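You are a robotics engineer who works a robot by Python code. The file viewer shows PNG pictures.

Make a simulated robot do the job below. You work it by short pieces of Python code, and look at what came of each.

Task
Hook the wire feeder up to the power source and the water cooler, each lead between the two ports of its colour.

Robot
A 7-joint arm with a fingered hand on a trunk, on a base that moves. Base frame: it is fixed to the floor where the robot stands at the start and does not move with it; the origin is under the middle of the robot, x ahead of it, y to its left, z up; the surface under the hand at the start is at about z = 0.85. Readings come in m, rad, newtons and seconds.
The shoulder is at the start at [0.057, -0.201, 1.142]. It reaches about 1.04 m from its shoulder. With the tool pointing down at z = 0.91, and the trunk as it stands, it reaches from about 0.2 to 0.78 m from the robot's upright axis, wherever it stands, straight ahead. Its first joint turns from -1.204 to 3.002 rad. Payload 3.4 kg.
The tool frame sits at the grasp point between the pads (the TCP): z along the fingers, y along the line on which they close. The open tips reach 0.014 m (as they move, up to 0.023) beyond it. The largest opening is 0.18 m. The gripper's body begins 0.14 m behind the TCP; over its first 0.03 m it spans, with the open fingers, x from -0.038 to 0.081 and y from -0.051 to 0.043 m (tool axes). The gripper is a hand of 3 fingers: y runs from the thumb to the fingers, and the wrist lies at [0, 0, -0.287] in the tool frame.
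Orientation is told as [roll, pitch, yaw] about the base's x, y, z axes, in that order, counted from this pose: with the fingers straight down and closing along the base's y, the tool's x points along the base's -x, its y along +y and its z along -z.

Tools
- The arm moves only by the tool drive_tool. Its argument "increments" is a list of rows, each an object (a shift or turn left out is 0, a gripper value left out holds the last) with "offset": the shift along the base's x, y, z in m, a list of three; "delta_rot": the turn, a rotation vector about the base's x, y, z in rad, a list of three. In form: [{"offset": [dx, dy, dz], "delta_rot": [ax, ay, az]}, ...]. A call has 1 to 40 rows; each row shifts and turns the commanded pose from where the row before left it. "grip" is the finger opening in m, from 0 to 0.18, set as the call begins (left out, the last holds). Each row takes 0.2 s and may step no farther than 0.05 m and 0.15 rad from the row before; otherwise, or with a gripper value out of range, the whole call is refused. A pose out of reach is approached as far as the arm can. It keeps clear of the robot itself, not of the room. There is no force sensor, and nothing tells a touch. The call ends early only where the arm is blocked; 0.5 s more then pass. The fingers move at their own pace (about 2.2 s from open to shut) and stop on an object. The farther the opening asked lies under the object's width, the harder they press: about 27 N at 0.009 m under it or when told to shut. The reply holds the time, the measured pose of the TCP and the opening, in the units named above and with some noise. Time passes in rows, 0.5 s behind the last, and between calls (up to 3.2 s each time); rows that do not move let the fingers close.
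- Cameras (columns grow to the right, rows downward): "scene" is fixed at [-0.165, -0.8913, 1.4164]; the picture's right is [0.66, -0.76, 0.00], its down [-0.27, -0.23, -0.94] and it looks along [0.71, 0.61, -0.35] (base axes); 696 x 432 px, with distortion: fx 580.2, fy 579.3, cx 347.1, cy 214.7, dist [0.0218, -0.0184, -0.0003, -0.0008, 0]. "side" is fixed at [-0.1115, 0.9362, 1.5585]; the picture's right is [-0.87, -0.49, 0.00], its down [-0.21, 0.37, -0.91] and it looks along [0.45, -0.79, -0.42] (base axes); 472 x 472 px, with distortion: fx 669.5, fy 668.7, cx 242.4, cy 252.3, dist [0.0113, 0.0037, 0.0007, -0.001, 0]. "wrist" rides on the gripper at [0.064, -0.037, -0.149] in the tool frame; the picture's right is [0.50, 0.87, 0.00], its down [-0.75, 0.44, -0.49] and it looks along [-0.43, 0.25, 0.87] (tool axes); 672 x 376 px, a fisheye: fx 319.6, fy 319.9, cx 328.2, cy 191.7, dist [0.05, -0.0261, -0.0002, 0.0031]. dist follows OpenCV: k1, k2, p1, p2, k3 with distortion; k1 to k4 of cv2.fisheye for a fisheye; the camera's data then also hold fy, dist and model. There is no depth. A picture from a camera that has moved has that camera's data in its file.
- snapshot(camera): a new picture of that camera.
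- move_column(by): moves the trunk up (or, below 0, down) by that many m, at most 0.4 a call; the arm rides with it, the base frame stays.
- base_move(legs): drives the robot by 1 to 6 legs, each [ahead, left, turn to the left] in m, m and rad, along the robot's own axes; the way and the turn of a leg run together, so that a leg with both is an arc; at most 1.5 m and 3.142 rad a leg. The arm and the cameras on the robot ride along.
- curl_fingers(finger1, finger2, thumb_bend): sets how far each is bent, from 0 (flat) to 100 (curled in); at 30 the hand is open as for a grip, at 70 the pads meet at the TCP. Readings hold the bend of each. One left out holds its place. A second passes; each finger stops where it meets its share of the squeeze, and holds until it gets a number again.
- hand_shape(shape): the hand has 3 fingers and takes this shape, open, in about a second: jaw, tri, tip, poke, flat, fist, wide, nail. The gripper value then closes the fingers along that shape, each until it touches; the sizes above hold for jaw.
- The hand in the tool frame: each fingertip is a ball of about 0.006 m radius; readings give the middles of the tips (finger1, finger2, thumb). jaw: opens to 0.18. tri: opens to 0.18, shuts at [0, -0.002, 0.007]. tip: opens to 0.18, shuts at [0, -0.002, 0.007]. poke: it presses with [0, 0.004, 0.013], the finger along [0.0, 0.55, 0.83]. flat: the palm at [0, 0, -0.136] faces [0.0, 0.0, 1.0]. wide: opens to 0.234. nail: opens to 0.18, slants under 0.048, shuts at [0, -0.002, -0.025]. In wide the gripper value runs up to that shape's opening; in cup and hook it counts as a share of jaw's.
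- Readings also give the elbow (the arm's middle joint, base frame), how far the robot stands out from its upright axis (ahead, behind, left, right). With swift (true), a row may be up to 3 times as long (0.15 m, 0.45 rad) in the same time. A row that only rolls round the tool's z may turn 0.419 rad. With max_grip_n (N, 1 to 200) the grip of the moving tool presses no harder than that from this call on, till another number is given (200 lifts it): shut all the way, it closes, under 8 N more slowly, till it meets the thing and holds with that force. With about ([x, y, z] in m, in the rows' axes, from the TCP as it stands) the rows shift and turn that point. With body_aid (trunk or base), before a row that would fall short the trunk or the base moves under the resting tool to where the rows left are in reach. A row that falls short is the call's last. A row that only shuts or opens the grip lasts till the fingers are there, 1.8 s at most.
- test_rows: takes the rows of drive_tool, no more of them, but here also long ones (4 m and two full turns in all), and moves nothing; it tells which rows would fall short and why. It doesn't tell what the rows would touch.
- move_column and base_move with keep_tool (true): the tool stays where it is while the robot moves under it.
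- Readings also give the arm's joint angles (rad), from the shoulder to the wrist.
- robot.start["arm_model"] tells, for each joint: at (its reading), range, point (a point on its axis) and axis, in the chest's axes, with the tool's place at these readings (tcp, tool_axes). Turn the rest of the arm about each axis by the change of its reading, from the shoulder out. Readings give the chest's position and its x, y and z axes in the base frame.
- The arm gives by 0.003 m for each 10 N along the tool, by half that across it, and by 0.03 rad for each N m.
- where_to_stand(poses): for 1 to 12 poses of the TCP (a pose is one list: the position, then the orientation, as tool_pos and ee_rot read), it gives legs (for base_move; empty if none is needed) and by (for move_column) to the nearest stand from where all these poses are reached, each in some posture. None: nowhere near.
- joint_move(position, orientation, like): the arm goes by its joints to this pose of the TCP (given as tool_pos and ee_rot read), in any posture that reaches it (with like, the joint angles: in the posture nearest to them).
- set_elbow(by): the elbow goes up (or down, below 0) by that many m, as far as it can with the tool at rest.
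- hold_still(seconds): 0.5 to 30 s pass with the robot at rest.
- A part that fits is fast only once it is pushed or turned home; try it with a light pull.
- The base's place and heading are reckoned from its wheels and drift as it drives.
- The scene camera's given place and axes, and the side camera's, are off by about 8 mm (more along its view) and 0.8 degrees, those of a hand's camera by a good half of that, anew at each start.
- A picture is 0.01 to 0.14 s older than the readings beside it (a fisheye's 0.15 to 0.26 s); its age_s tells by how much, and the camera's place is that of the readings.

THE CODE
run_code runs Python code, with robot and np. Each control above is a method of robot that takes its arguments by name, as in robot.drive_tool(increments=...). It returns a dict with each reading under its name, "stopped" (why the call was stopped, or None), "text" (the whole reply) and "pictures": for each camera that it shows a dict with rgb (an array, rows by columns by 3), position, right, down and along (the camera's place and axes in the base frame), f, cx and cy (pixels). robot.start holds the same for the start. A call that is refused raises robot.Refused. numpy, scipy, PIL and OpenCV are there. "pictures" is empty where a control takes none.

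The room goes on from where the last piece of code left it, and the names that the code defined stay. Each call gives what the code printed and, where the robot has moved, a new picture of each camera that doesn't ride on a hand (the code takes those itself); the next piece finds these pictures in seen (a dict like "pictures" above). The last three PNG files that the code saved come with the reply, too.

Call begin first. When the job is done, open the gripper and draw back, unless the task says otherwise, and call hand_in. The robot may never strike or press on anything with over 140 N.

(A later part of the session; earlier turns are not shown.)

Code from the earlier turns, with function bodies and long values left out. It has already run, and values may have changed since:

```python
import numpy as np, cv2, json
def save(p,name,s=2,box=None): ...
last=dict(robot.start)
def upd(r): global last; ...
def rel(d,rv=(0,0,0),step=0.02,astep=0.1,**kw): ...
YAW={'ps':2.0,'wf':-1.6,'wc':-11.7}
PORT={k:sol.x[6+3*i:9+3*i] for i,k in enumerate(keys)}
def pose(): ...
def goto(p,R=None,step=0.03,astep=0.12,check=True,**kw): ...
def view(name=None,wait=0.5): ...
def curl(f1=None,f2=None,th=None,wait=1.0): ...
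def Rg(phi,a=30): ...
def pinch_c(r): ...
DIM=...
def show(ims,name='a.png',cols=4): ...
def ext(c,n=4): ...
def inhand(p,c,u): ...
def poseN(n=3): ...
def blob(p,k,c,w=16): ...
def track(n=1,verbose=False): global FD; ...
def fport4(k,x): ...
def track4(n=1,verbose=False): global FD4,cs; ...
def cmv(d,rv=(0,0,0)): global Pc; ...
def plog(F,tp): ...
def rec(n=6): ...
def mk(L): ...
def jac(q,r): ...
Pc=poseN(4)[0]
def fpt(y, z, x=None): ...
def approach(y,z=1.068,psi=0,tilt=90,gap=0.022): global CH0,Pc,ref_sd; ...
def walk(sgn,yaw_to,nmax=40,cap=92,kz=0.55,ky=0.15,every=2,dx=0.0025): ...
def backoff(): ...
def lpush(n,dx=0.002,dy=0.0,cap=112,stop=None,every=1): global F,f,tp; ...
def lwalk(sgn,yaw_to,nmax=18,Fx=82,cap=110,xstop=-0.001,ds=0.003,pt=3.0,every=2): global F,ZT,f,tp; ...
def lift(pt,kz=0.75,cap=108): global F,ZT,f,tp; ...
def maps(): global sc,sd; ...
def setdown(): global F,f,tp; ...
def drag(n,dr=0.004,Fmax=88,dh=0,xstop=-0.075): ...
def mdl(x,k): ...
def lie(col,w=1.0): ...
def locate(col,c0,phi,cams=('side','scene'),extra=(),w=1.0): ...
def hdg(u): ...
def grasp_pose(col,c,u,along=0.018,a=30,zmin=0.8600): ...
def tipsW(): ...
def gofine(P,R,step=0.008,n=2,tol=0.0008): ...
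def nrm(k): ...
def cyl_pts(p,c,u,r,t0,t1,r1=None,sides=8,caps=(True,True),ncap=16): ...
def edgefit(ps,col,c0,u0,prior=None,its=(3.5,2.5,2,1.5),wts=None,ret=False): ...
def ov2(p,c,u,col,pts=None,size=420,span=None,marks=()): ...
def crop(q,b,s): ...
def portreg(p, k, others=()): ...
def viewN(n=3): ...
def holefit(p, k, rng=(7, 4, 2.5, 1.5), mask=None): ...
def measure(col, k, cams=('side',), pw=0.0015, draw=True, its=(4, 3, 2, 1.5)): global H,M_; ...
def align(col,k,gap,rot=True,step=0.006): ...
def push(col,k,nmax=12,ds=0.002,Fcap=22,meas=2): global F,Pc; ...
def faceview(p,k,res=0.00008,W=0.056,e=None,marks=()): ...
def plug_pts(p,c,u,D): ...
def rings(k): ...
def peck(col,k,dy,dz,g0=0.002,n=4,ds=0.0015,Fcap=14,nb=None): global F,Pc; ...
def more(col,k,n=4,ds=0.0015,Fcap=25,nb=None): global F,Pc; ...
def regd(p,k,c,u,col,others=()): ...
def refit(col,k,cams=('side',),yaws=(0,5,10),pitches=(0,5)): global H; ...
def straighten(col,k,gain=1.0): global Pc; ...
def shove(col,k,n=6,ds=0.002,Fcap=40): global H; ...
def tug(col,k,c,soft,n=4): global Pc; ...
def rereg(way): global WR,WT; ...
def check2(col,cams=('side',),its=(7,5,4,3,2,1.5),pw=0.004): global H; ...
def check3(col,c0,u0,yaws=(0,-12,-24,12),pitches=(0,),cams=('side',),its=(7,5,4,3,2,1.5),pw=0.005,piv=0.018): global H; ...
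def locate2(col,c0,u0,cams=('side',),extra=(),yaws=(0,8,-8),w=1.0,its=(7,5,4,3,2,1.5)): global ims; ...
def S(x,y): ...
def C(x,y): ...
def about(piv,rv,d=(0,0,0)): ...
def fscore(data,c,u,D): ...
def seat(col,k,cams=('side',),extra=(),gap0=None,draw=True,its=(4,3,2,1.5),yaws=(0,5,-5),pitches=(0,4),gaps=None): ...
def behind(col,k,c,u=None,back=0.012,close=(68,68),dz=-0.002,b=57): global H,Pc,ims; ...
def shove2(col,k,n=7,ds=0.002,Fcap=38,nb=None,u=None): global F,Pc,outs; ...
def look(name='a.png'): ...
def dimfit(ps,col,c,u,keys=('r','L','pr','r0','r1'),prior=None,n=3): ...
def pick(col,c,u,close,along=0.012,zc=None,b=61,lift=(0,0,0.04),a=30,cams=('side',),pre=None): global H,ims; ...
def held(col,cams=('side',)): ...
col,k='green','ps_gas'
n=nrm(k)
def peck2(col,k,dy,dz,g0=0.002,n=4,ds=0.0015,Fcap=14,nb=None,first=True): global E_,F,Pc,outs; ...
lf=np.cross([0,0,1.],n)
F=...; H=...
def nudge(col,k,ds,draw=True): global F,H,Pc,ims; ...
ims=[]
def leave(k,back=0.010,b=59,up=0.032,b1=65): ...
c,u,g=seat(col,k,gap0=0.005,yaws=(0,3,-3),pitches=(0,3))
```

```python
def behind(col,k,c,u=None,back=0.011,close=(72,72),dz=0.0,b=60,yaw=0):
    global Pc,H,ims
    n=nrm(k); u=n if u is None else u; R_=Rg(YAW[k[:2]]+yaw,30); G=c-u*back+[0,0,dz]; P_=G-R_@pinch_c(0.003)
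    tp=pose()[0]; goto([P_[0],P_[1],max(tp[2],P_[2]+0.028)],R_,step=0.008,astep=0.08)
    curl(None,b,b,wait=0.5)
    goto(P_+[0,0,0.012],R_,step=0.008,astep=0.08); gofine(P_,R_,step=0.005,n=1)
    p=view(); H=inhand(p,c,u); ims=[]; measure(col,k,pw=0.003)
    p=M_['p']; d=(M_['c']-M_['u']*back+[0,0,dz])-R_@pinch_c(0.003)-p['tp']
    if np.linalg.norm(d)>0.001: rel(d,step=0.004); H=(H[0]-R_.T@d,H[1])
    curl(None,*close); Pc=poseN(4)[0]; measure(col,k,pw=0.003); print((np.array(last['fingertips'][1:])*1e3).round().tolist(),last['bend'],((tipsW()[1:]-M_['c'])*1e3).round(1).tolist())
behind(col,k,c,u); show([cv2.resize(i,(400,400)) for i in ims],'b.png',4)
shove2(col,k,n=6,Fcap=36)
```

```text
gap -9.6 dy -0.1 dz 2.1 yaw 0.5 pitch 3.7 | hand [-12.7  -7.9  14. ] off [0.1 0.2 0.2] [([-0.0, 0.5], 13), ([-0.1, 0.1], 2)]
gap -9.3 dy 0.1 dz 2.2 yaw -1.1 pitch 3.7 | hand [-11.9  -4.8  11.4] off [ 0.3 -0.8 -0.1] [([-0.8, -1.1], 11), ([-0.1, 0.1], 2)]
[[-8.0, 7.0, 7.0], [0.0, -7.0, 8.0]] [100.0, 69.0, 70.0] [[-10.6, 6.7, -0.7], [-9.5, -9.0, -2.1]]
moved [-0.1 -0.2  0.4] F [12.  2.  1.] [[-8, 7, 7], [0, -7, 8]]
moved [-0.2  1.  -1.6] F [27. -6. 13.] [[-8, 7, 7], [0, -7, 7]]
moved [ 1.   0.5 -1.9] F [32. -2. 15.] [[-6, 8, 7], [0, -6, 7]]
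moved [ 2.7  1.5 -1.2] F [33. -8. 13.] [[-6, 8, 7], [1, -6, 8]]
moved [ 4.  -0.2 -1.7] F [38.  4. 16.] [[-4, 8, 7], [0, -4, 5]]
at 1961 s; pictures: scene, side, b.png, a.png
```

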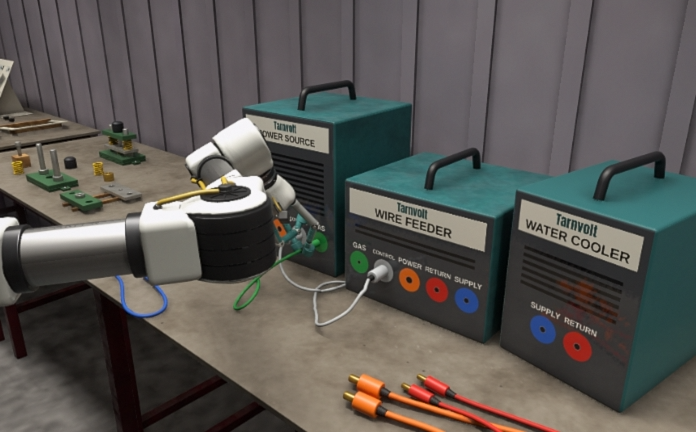

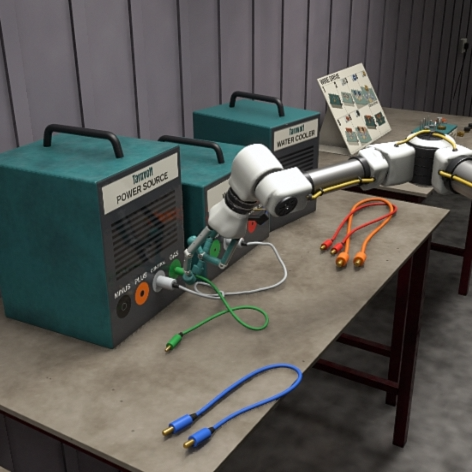

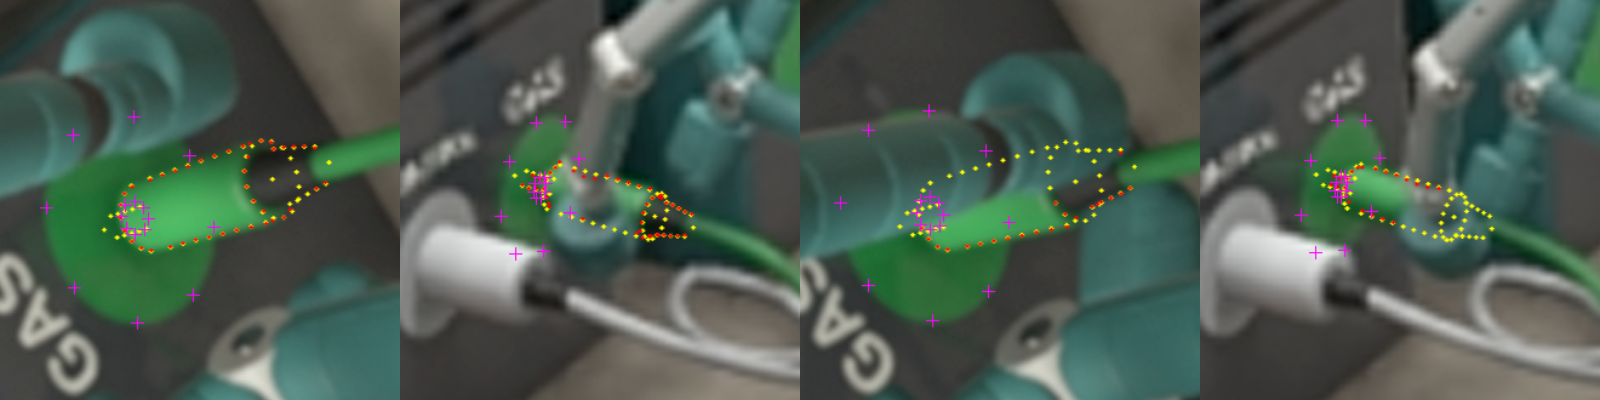

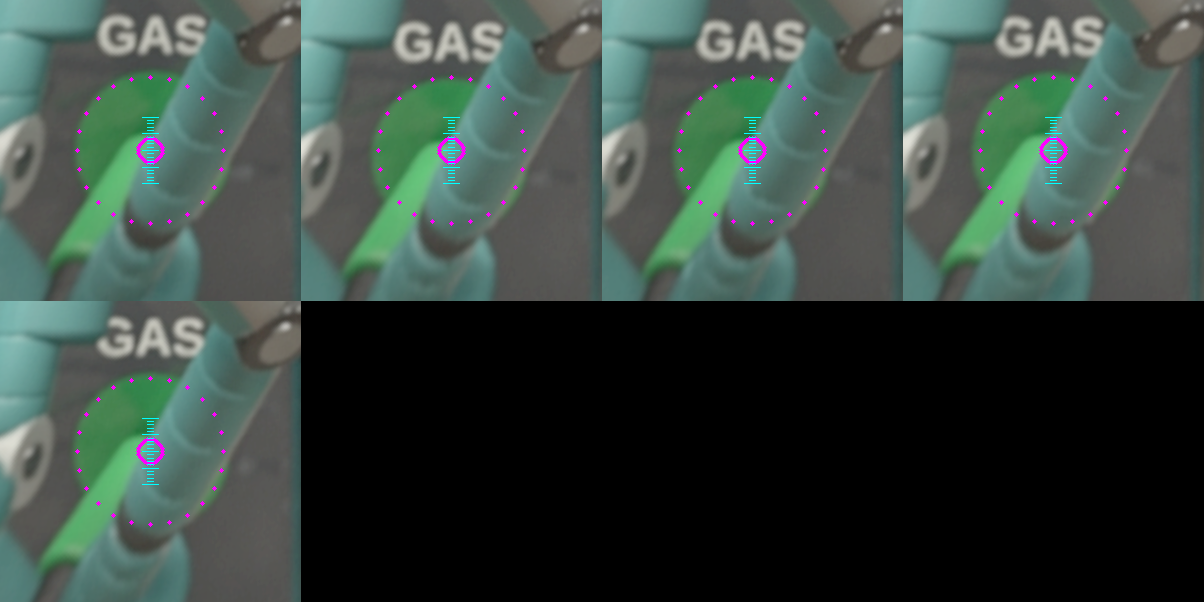

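```python
def peek(col,k,draw=True,cams=('side',),g0=None):
    # pose of the seated plug with the tip held on the port's axis
    global S_
    D=DIM[col]; n=nrm(k); lf=np.cross([0,0,1.],n); sib=tuple(kk for kk in PORT if kk[:2]==k[:2] and kk!=k)
    c0,u0=S_; ps=[regd(q,k,c0,u0,col,sib) for q in [viewN(2)]+[ext(cn,4) for cn in cams]]
    def prior(c,u):
        m=c+u*((PORT[k]-c)@n/(u@n))-PORT[k]; return np.r_[m@lf/0.0004,(m[2]-0.0005)/0.0004,(u-n)/0.15]
    res=[]
    for dc,du in ((0,0),(0.002,0.5),(0.004,1)):
        u1=u0+(n-u0)*du; u1/=np.linalg.norm(u1); g=max((PORT[k]-c0)@n-D['L']-dc,0.0005)
        c,u,data=edgefit(ps,col,PORT[k]-u1*(D['L']+g),u1,prior=prior,its=(3,2,1.5),ret=True); res.append((fscore(data,c,u,D),c,u,data))
    s_,c,u,data=max(res,key=lambda a:a[0]); g=(PORT[k]-c-u*D['L'])@n; S_=(c,u); yw=hdg(u)-YAW[k[:2]]; pt=np.degrees(np.arcsin(u[2]))
    print('short %.1f yaw %.1f pitch %.1f sc %d'%(g*1e3,yw,pt,s_),[round((PORT[k]-r[1]-r[2]*D['L'])@n*1e3,1).item() for r in res])
    if draw: ims.extend(ov2(d[0],c,u,col,d[1][d[3]],size=330,span=110 if d[0]['model']=='fisheye' else 50) for d in data)
    return g,yw,pt
def mv(d,rv=(0,0,0)):
    global F
    P0=poseN(2)[0]; F,tp=cmv(np.array(d,float),rv); upd(robot.hold_still(seconds=0.5)); tp,tR=poseN(3); F=tR@(np.array([6667,6667,3333])*(tR.T@(Pc-tp)))
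    print('d',((tp-P0)*1e3).round(1),'F',F.round(),(np.array(last['fingertips'][1:])*1e3).round().astype(int).tolist(),end=' ')
S_=(M_['c'],M_['u']); ims=[]; peek(col,k)
for i in range(2): mv([0,0,0.002]); peek(col,k)
show(ims,'a.png',4)
```

```text
short 6.0 yaw -0.4 pitch 3.3 sc 38 [5.7, 6.0, 5.6]
d [0.3 1.6 0.8] F [38. -7. 21.] [[-4, 8, 7], [-1, -3, 5]] short 5.0 yaw 1.6 pitch 2.0 sc 33 [5.0, 5.6, 5.5]
d [ 0.8 -2.2  0.8] F [35.  8. 25.] [[-4, 11, 7], [-1, -3, 5]] short 5.5 yaw 1.1 pitch 2.0 sc 37 [5.5, 5.3, 4.9]
at 1965 s; pictures: scene, side, a.png
```

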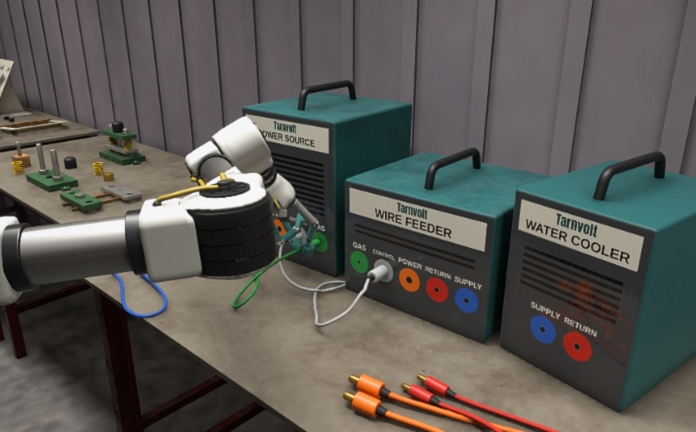

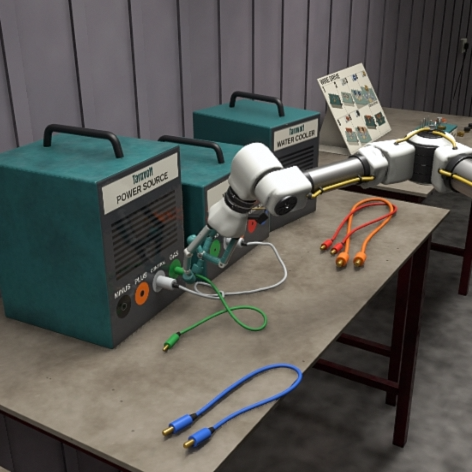

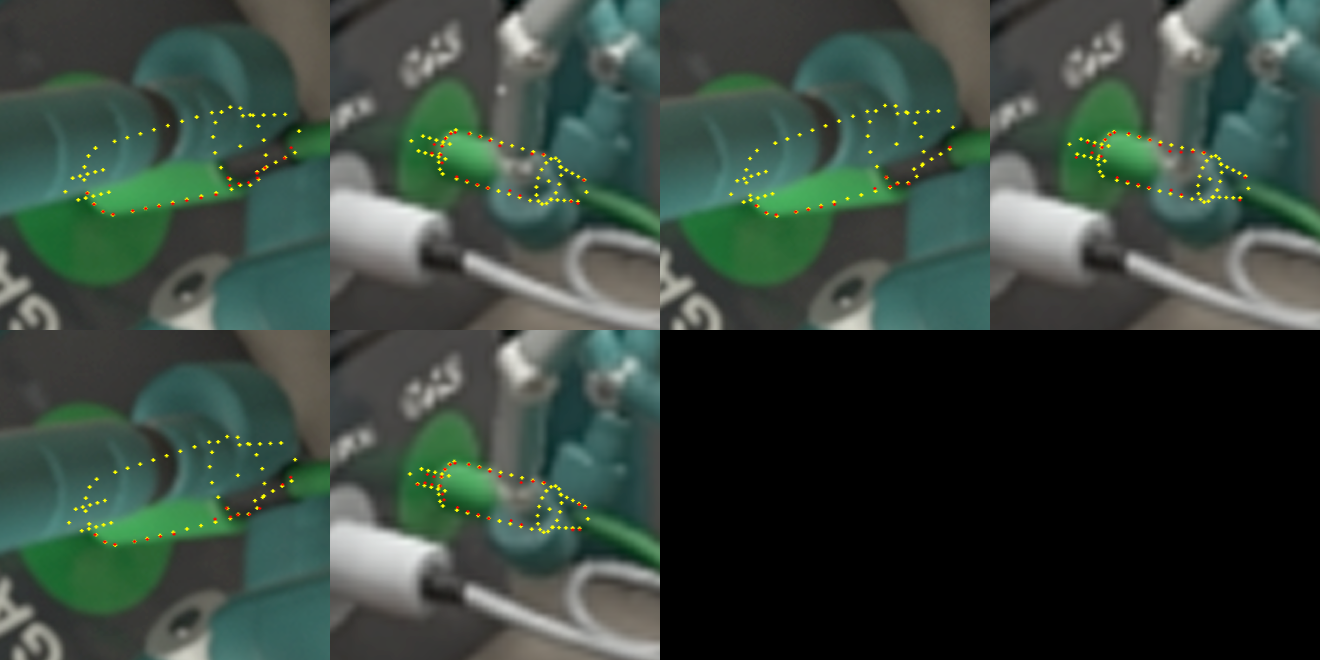

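```python
c,u,g=seat(col,k,gap0=0.005,yaws=(0,-3,-6),pitches=(0,3,6)); p=viewN(3); save(p,'b.png',5,(240,130,380,230))
```

```text
ps_gas body to face 5.7 mm, yaw -3.7 pitch 0.2 score 43 [(np.int64(42), np.float64(6.4)), (np.int64(38), np.float64(6.0)), (np.int64(31), np.float64(5.6)), (np.int64(40), np.float64(6.1)), (np.int64(41), np.float64(6.0)), (np.int64(32), np.float64(5.3)), (np.int64(36), np.float64(6.1)), (np.int64(43), np.float64(5.7)), (np.int64(38), np.float64(6.0))] [([-1.2, -1.8], 13), ([-0.1, 0.1], 2)]
at 1966 s; pictures: scene, side, a.png, b.png
```

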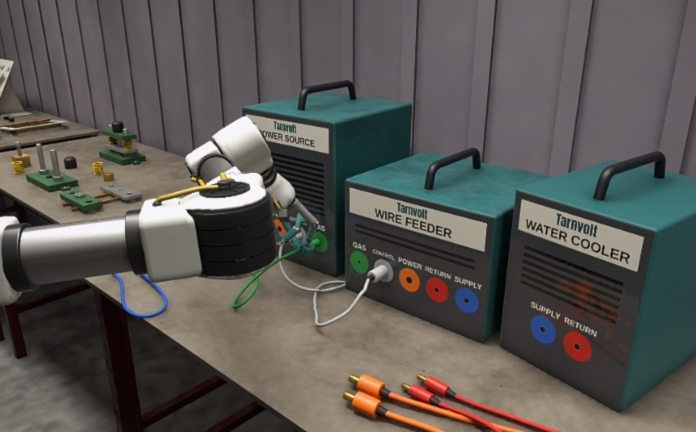

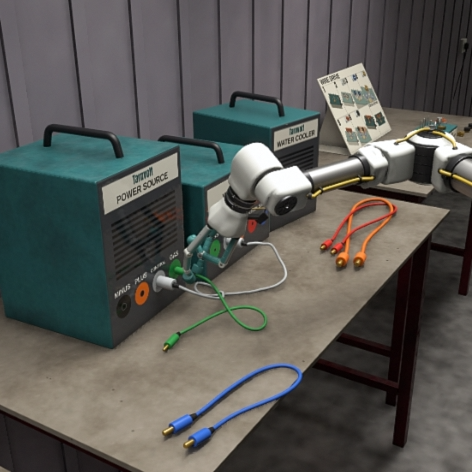

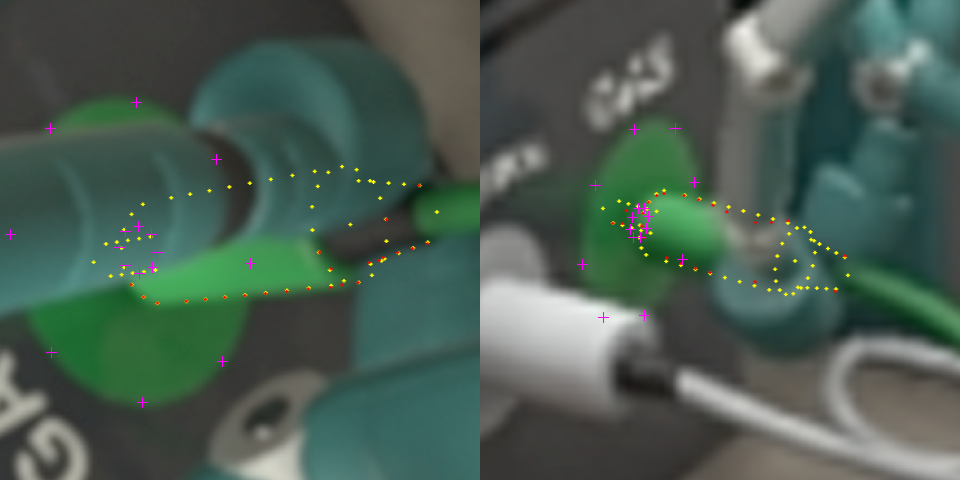

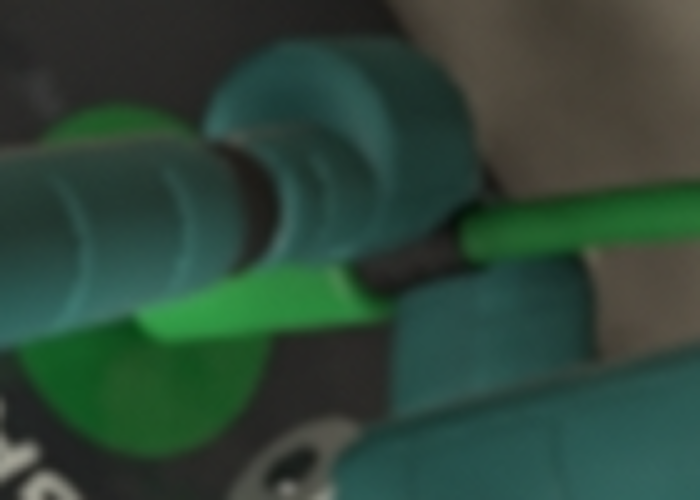

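```python
S_=(c,u); ims=[]
for i in range(2): mv([0,-0.002,0]); g,yw,pt=peek(col,k)
show(ims,'a.png',4)
```

```text
d [-0.4  1.3  1.2] F [ 36. -14.  20.] [[-4, 11, 7], [-1, -3, 5]] short 6.1 yaw -3.7 pitch 0.5 sc 41 [6.1, 5.3, 5.1]
d [-0.  -1.8  0.1] F [ 36. -14.  19.] [[-4, 11, 7], [0, -2, 6]] short 6.0 yaw -2.8 pitch 0.7 sc 40 [5.9, 6.0, 5.6]
at 1969 s; pictures: scene, side, a.png
```

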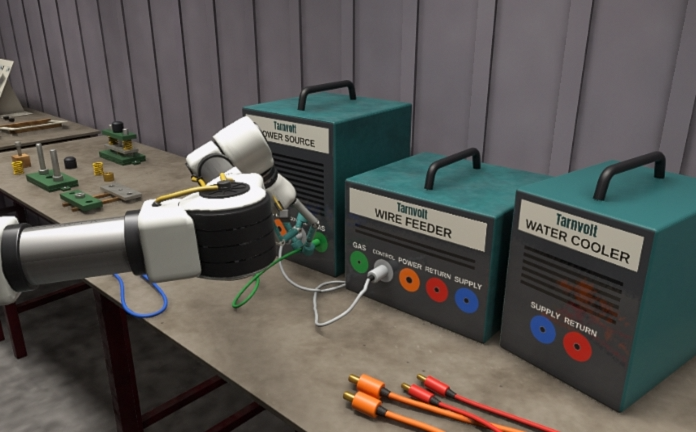

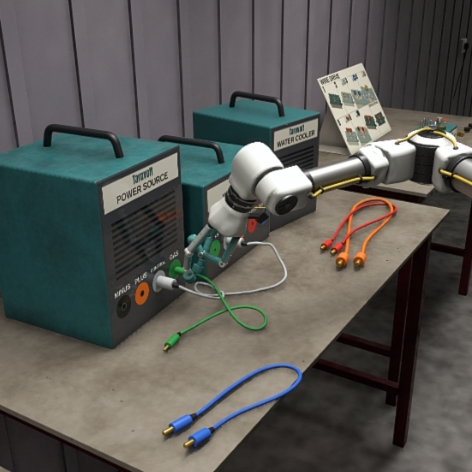

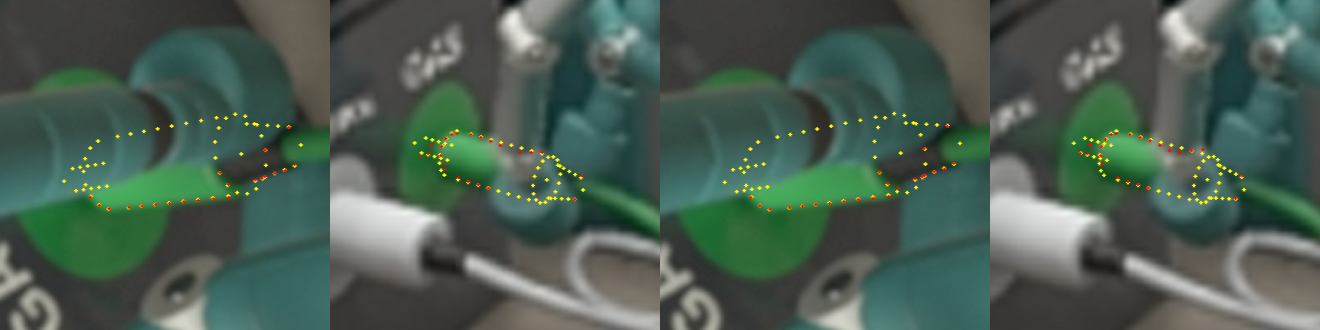

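```python
ims=[]
for i in range(2):
    mv([0,-0.002,0]); g,yw,pt=peek(col,k)
    if yw>-0.5: break
show(ims,'a.png',4)
```

```text
d [ 0.  -2.   0.9] F [ 34. -14.  16.] [[-5, 11, 7], [0, -2, 6]] short 5.9 yaw -1.5 pitch -0.0 sc 44 [6.1, 5.9, 5.1]
d [-0.5 -0.8 -0.8] F [ 38. -21.  19.] [[-5, 11, 7], [0, -2, 6]] short 6.1 yaw -0.9 pitch 0.3 sc 44 [6.1, 129.3, 5.6]
at 1973 s; pictures: scene, side, a.png
```

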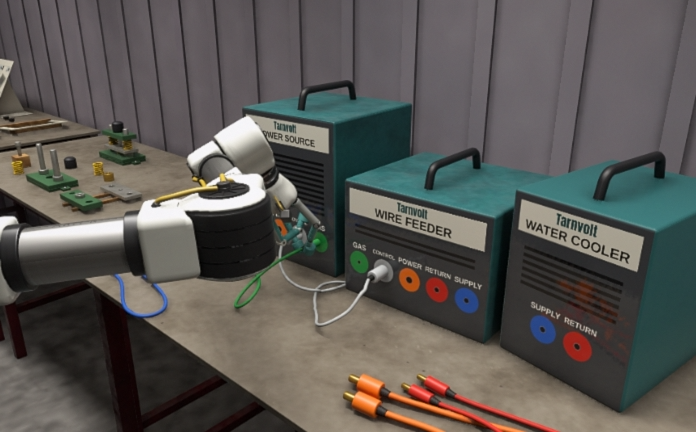

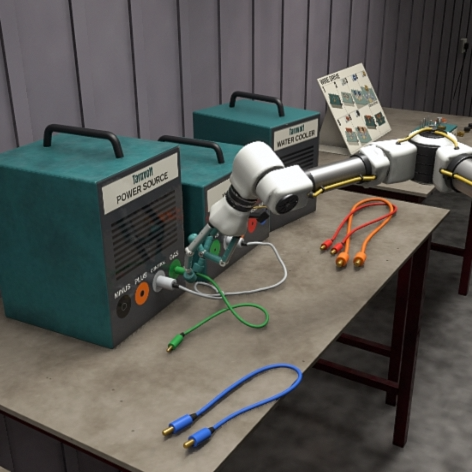

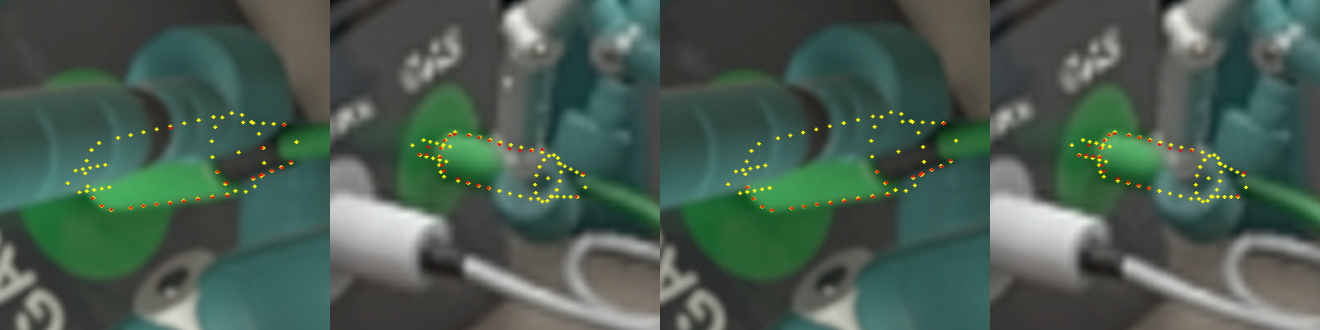

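```python
ims=[]
for d in ([0,0.0015,-0.001],[0,0.0015,-0.0015],[0.0015,0,0]):
    mv(d); g,yw,pt=peek(col,k)
show(ims,'a.png',4)
```

```text
d [ 0.  0. -0.] F [ 37. -10.  15.] [[-5, 11, 7], [0, -2, 6]] short 5.7 yaw -0.3 pitch -0.0 sc 46 [6.1, 5.9, 5.7]
d [ 1.6  1.5 -0.1] F [ 26. -11.   8.] [[-5, 11, 7], [0, -2, 6]] short 5.9 yaw -1.9 pitch 1.2 sc 41 [5.9, 5.5, 5.2]
d [ 0.2  0.  -0.1] F [ 33. -11.  10.] [[-5, 11, 7], [0, -2, 6]] short 5.7 yaw -2.1 pitch 1.2 sc 41 [5.7, 5.5, 5.4]
at 1978 s; pictures: scene, side, a.png
```

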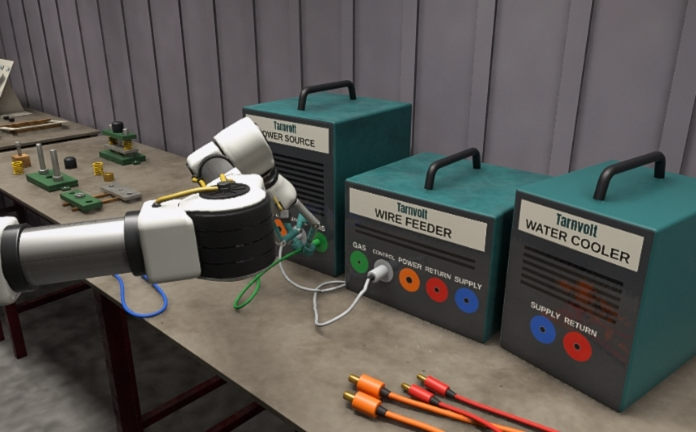

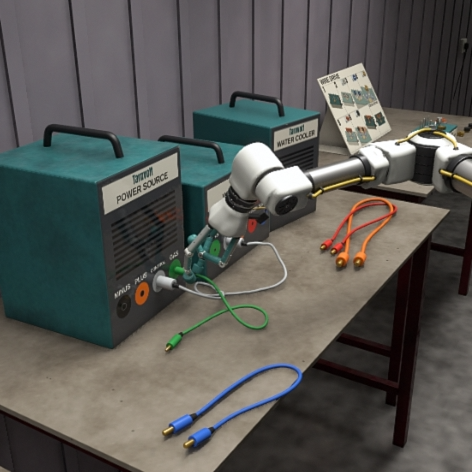

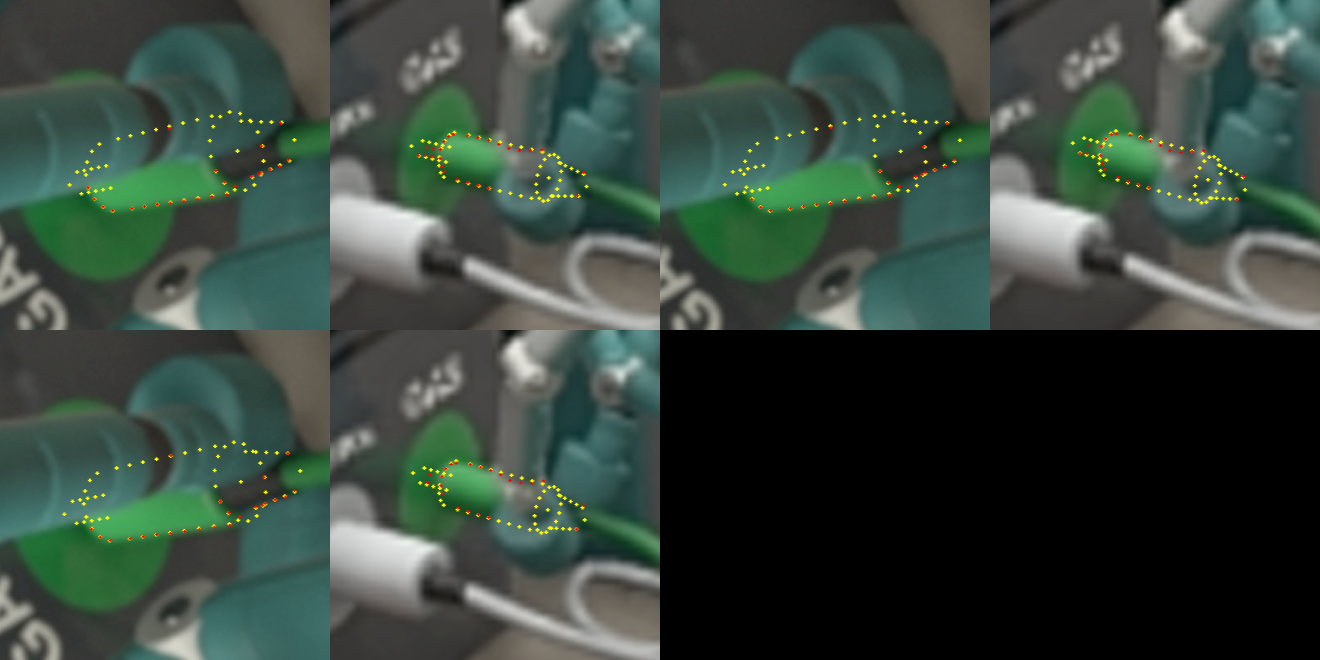

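```python
ims=[]
for d in ([0.0015,-0.0015,0.0008],[0.0015,0,0.0005],[0.0015,0,0.0005]):
    mv(d); g,yw,pt=peek(col,k)
    if F@n>52 or g<0.002: break
show(ims,'a.png',4)
```

```text
d [0.1 0.7 0.3] F [ 42. -25.  14.] [[-4, 11, 7], [0, -1, 6]] short 5.7 yaw -2.4 pitch 1.1 sc 41 [5.7, 5.5, 5.1]
d [-0.  -1.4 -0.8] F [ 53. -15.  22.] [[-4, 12, 8], [0, 0, 6]] short 5.7 yaw -2.0 pitch 0.8 sc 40 [5.9, 5.7, 141.2]
at 1981 s; pictures: scene, side, a.png
```

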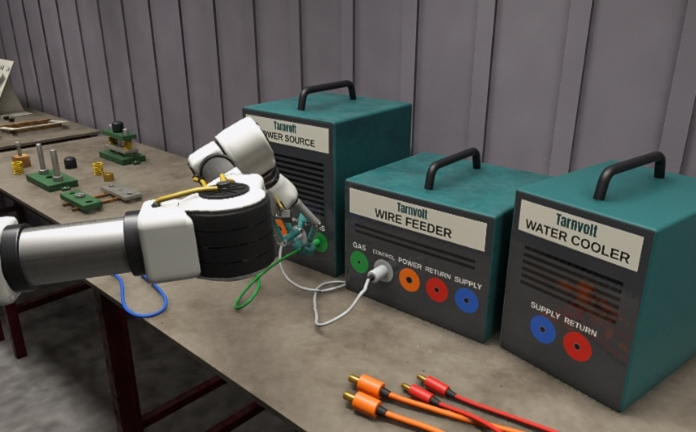

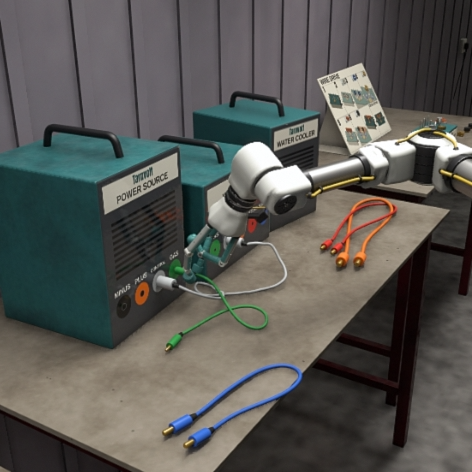

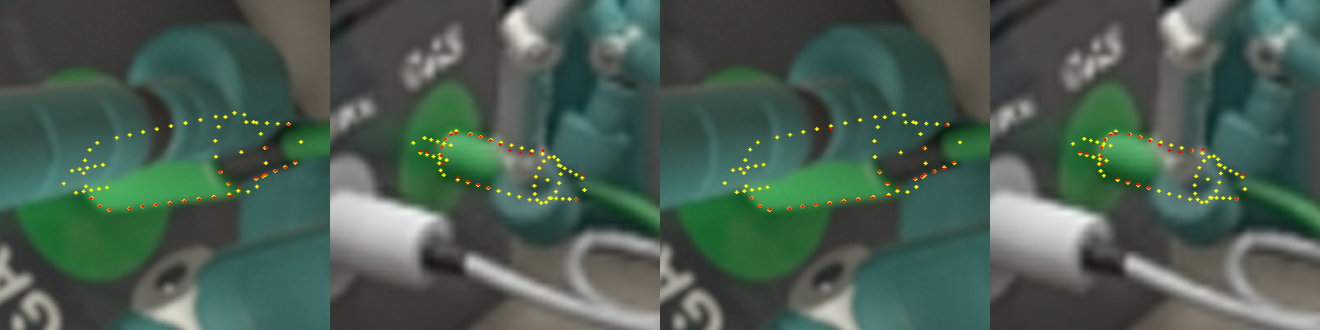

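```python
ims=[]
for d in ([-0.0015,-0.003,0.0005],[0,-0.003,0.001],[0,0,0.003]):
    mv(d); g,yw,pt=peek(col,k)
    if g<0.004 or yw>3: break
show(ims,'a.png',4)
```

```text
d [-0.  -1.9  0.5] F [ 44. -23.  20.] [[-4, 12, 8], [0, 0, 6]] short 5.4 yaw -0.6 pitch 0.6 sc 44 [5.5, 5.4, 5.3]
d [ 0.9 -2.3  0.2] F [ 40. -27.  21.] [[-4, 12, 8], [0, 0, 6]] short 5.0 yaw 1.5 pitch -1.6 sc 48 [5.3, 5.0, 4.7]
d [1.2 2.3 2.5] F [ 34. -42.  22.] [[-1, 10, 6], [1, -5, 7]] short 5.6 yaw 2.8 pitch -1.2 sc 47 [5.6, 5.0, 4.7]
at 1987 s; pictures: scene, side, a.png
```

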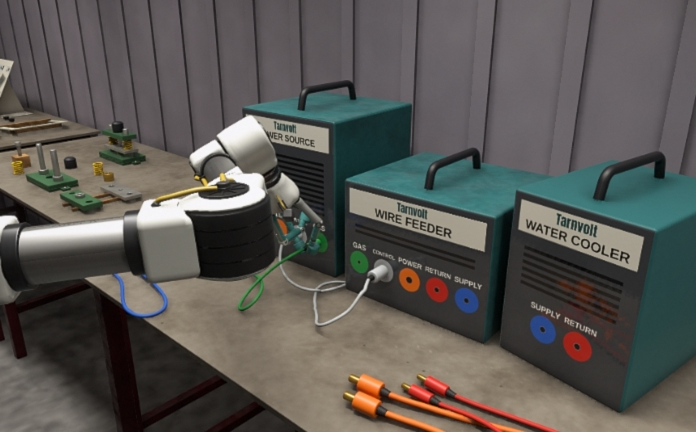

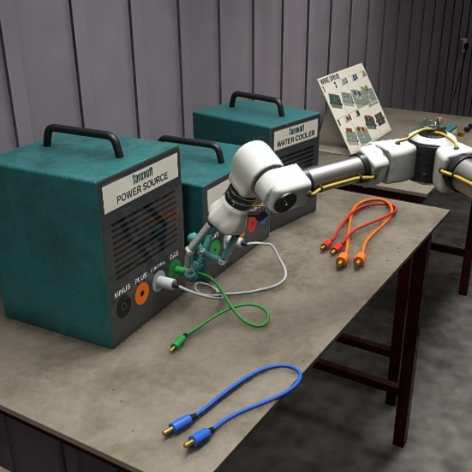

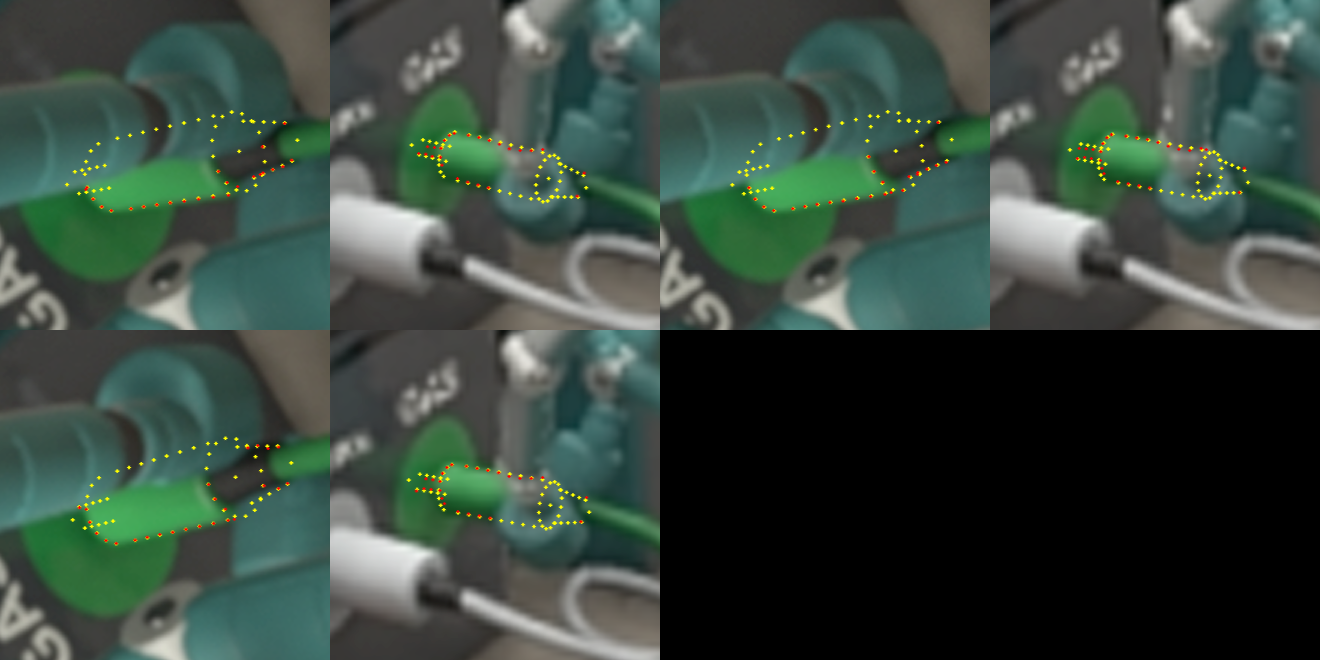

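```python
mv([-0.002,0.005,-0.002]); print()
leave(k,back=0.004,b=60); rel([-0.01,0,0.01]); c,u,g=seat(col,k,gap0=0.005,yaws=(0,3,-3),pitches=(0,3))
sd=ext('side',8); sc=ext('scene',8)
show([cv2.resize(crop(sd,(150,250,200,300),1),(700,700),interpolation=cv2.INTER_CUBIC),cv2.resize(crop(sc,(280,215,340,275),1),(700,700),interpolation=cv2.INTER_CUBIC)],'b.png',2)
```

```text
d [ 1.6 -0.8 -1.2] F [12. -3. 14.] [[-2, 10, 6], [-1, -3, 5]] 
ps_gas body to face 6.0 mm, yaw 0.6 pitch 2.8 score 84 [(np.int64(81), np.float64(6.0)), (np.int64(84), np.float64(6.0)), (np.int64(83), np.float64(6.0)), (np.int64(84), np.float64(6.0)), (np.int64(81), np.float64(6.0)), (np.int64(82), np.float64(6.0))] [([-0.6, -0.3], 13), ([-0.1, 0.1], 2)]
at 1997 s; pictures: scene, side, a.png, b.png
```

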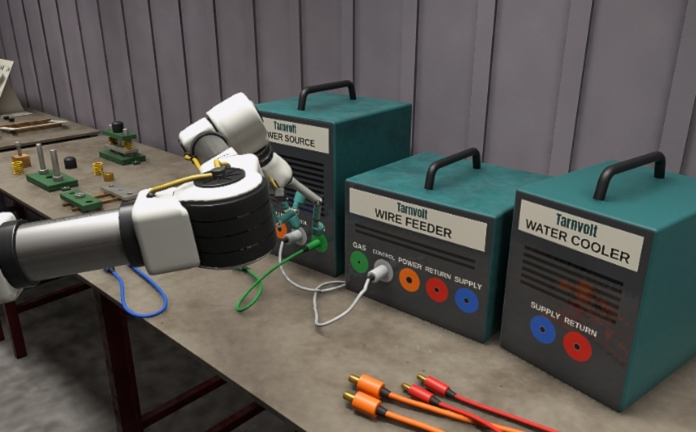

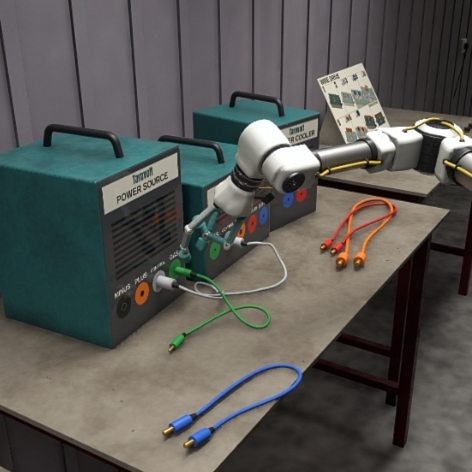

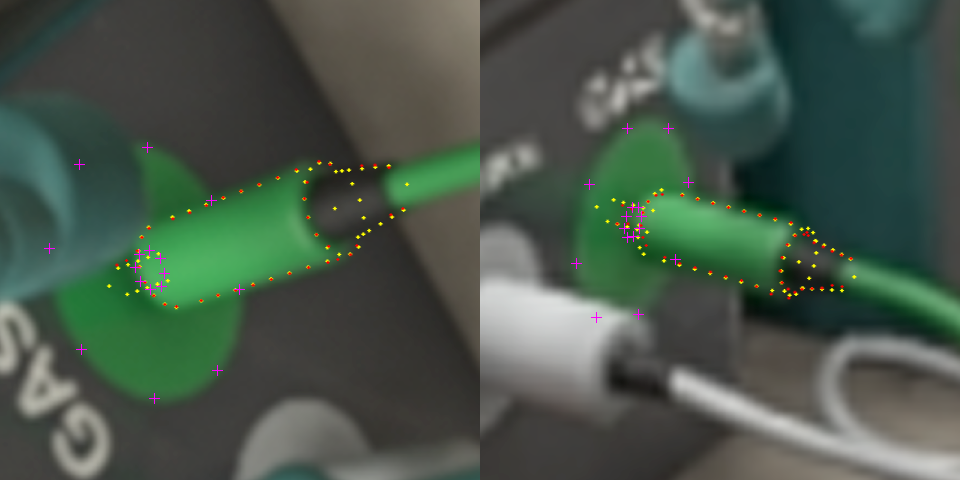

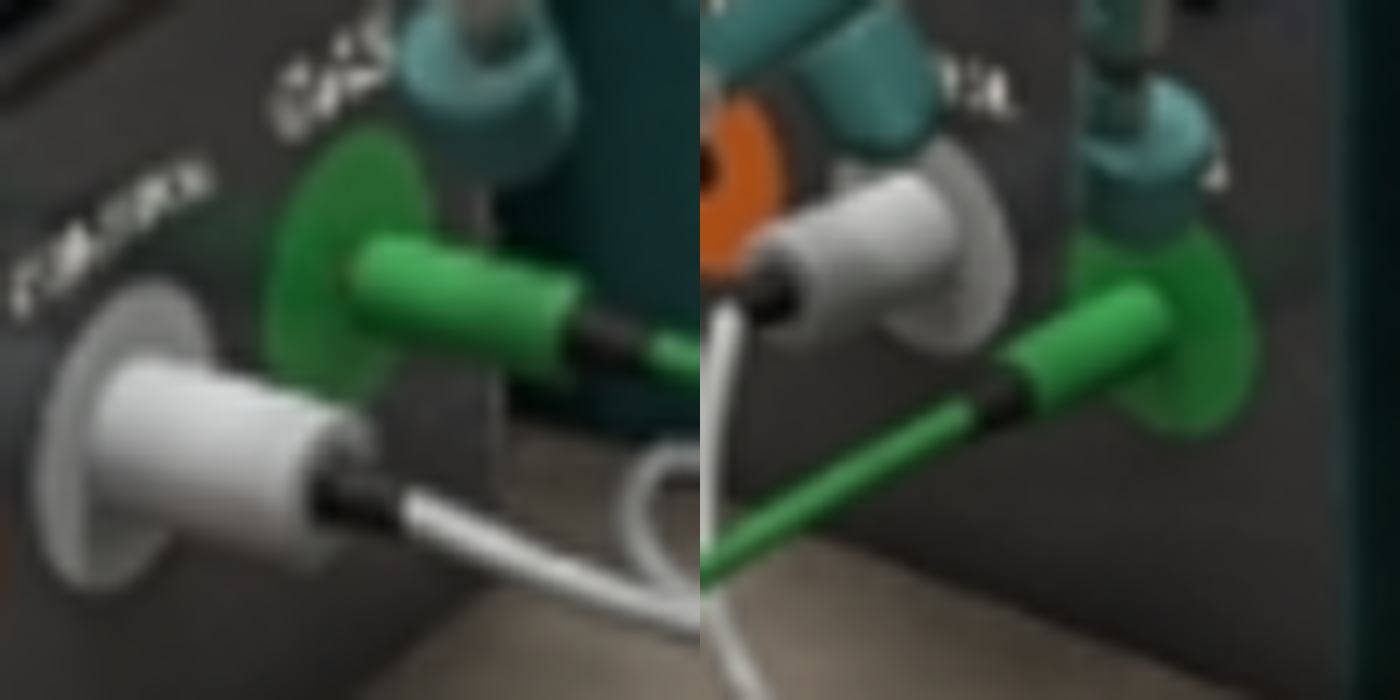

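```python
R_=Rg(YAW['ps']-8,33); G=c+u*0.008+[0,0,-0.001]; P_=G-R_@pinch_c(DIM[col]['r'])
goto(P_+[0,0,0.03],R_,step=0.008,astep=0.08); curl(None,61,61,wait=0.5); goto(P_+[0,0,0.01],R_,step=0.006); gofine(P_,R_,step=0.004,n=1)
S_=(c,u); ims=[]; peek(col,k)
curl(None,68,68); Pc=poseN(4)[0]; print(last['bend']); peek(col,k)
for i in range(3):
    mv(-n*0.0015); 
    S_=(S_[0]-n*0.001,S_[1]); g,yw,pt=peek(col,k)
    if g>0.0085: break
show(ims,'a.png',4)
```

```text
short 6.1 yaw 1.0 pitch 3.5 sc 77 [6.1, 5.9, 4.3]
[100.0, 67.0, 68.0]
short 5.7 yaw -1.2 pitch 3.1 sc 66 [6.0, 5.7, 4.3]
d [-0.5  0.1  0.2] F [-6. -1. -2.] [[-11, 8, 8], [0, -11, 8]] short 6.4 yaw -2.1 pitch 3.3 sc 72 [6.4, 6.2, 4.7]
d [-2.3 -1.  -0.2] F [-1.  5. -0.] [[-11, 8, 8], [0, -11, 7]] short 8.2 yaw -2.7 pitch 3.5 sc 69 [8.2, 7.7, 2.8]
d [-1.6  0.3 -0. ] F [-1.  3.  0.] [[-11, 8, 8], [0, -11, 7]] short 9.5 yaw -2.7 pitch 2.8 sc 71 [9.6, 9.5, 5.0]
at 2011 s; pictures: scene, side, a.png
```

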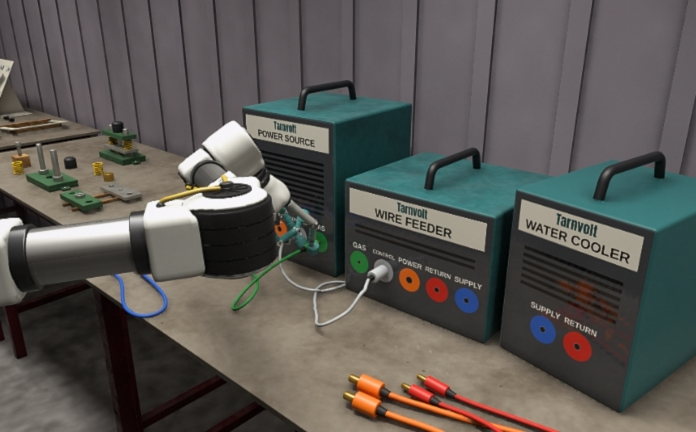

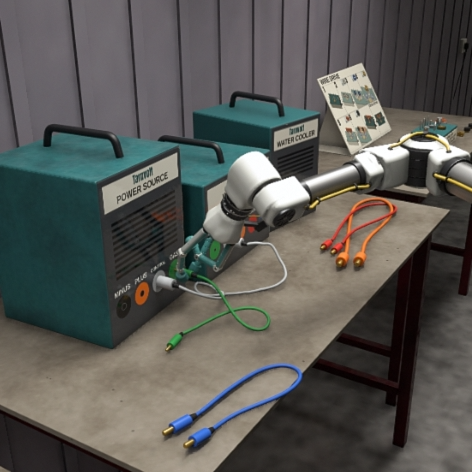

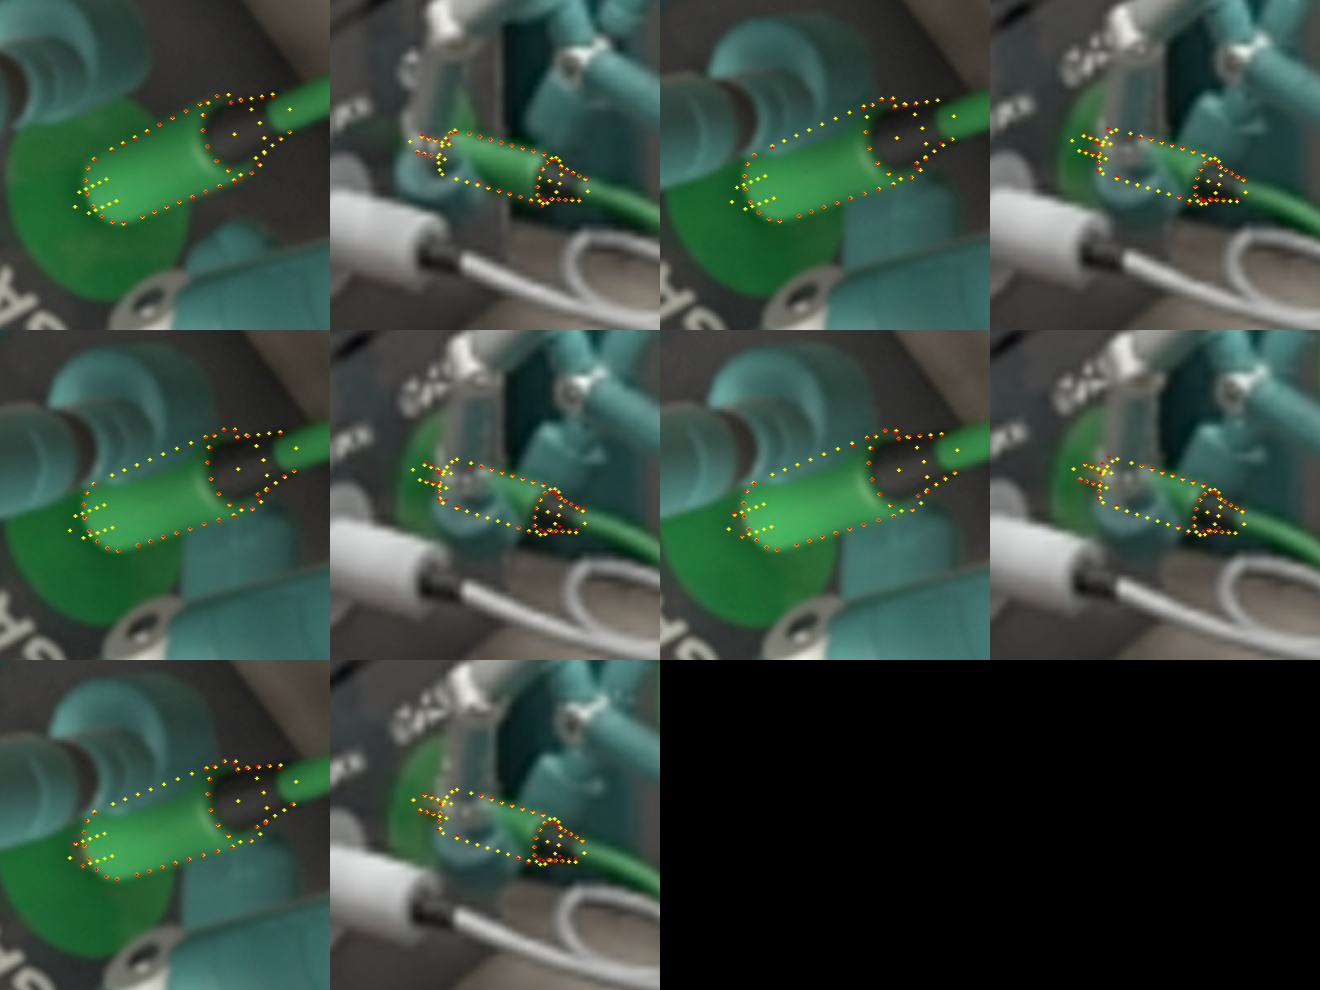

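```python
ims=[]
for i in range(3):
    mv(n*0.002+np.array([0,-0.0006,0.0006])); g,yw,pt=peek(col,k)
    if g<0.0063: break
leave(k,back=0.008,b=60); c,u,g=seat(col,k,gap0=0.006,yaws=(0,),pitches=(3,),draw=False)
behind(col,k,c,u,back=0.011,close=(73,72),dz=0.001,yaw=-10); S_=(M_['c'],M_['u']); peek(col,k); show(ims,'a.png',4)
```

```text
d [-0.3  0.1  0.3] F [13. -1.  5.] [[-11, 8, 8], [0, -11, 7]] short 8.4 yaw -0.6 pitch -0.6 sc 66 [9.5, 9.1, 8.4]
d [ 2.2 -1.8  0.5] F [12.  8.  5.] [[-10, 9, 8], [0, -10, 7]] short 9.1 yaw -0.6 pitch 1.1 sc 69 [9.1, 8.3, 3.7]
d [2.6 0.1 0.3] F [9. 3. 4.] [[-10, 12, 9], [0, -8, 7]] short 6.3 yaw 1.4 pitch -1.0 sc 71 [6.7, 6.3, 6.3]
ps_gas body to face 8.6 mm, yaw 1.3 pitch 5.8 score 81 [(np.int64(81), np.float64(8.6))] [([1.4, -0.2], 15), ([-0.1, 0.1], 2)]
gap -6.9 dy 0.3 dz 1.9 yaw 1.6 pitch 6.4 | hand [-12.9  -5.1  14.1] off [-0.2 -0.6 -0.6] [([0.1, -1.3], 19), ([-0.1, 0.1], 2)]
gap -6.8 dy 0.4 dz 2.0 yaw 1.0 pitch 6.9 | hand [-13.   -3.7  13.1] off [ 0.  -0.3 -0.1] [([-0.2, -0.4], 11), ([-0.1, 0.1], 2)]
[[-6.0, 6.0, 5.0], [-0.0, -8.0, 8.0]] [100.0, 70.0, 70.0] [[-12.7, 6.6, 1.7], [-11.5, -9.0, -0.2]]
short 8.2 yaw 0.8 pitch 7.2 sc 52 [8.2, 8.4, 7.8]
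at 2037 s; pictures: scene, side, a.png
```

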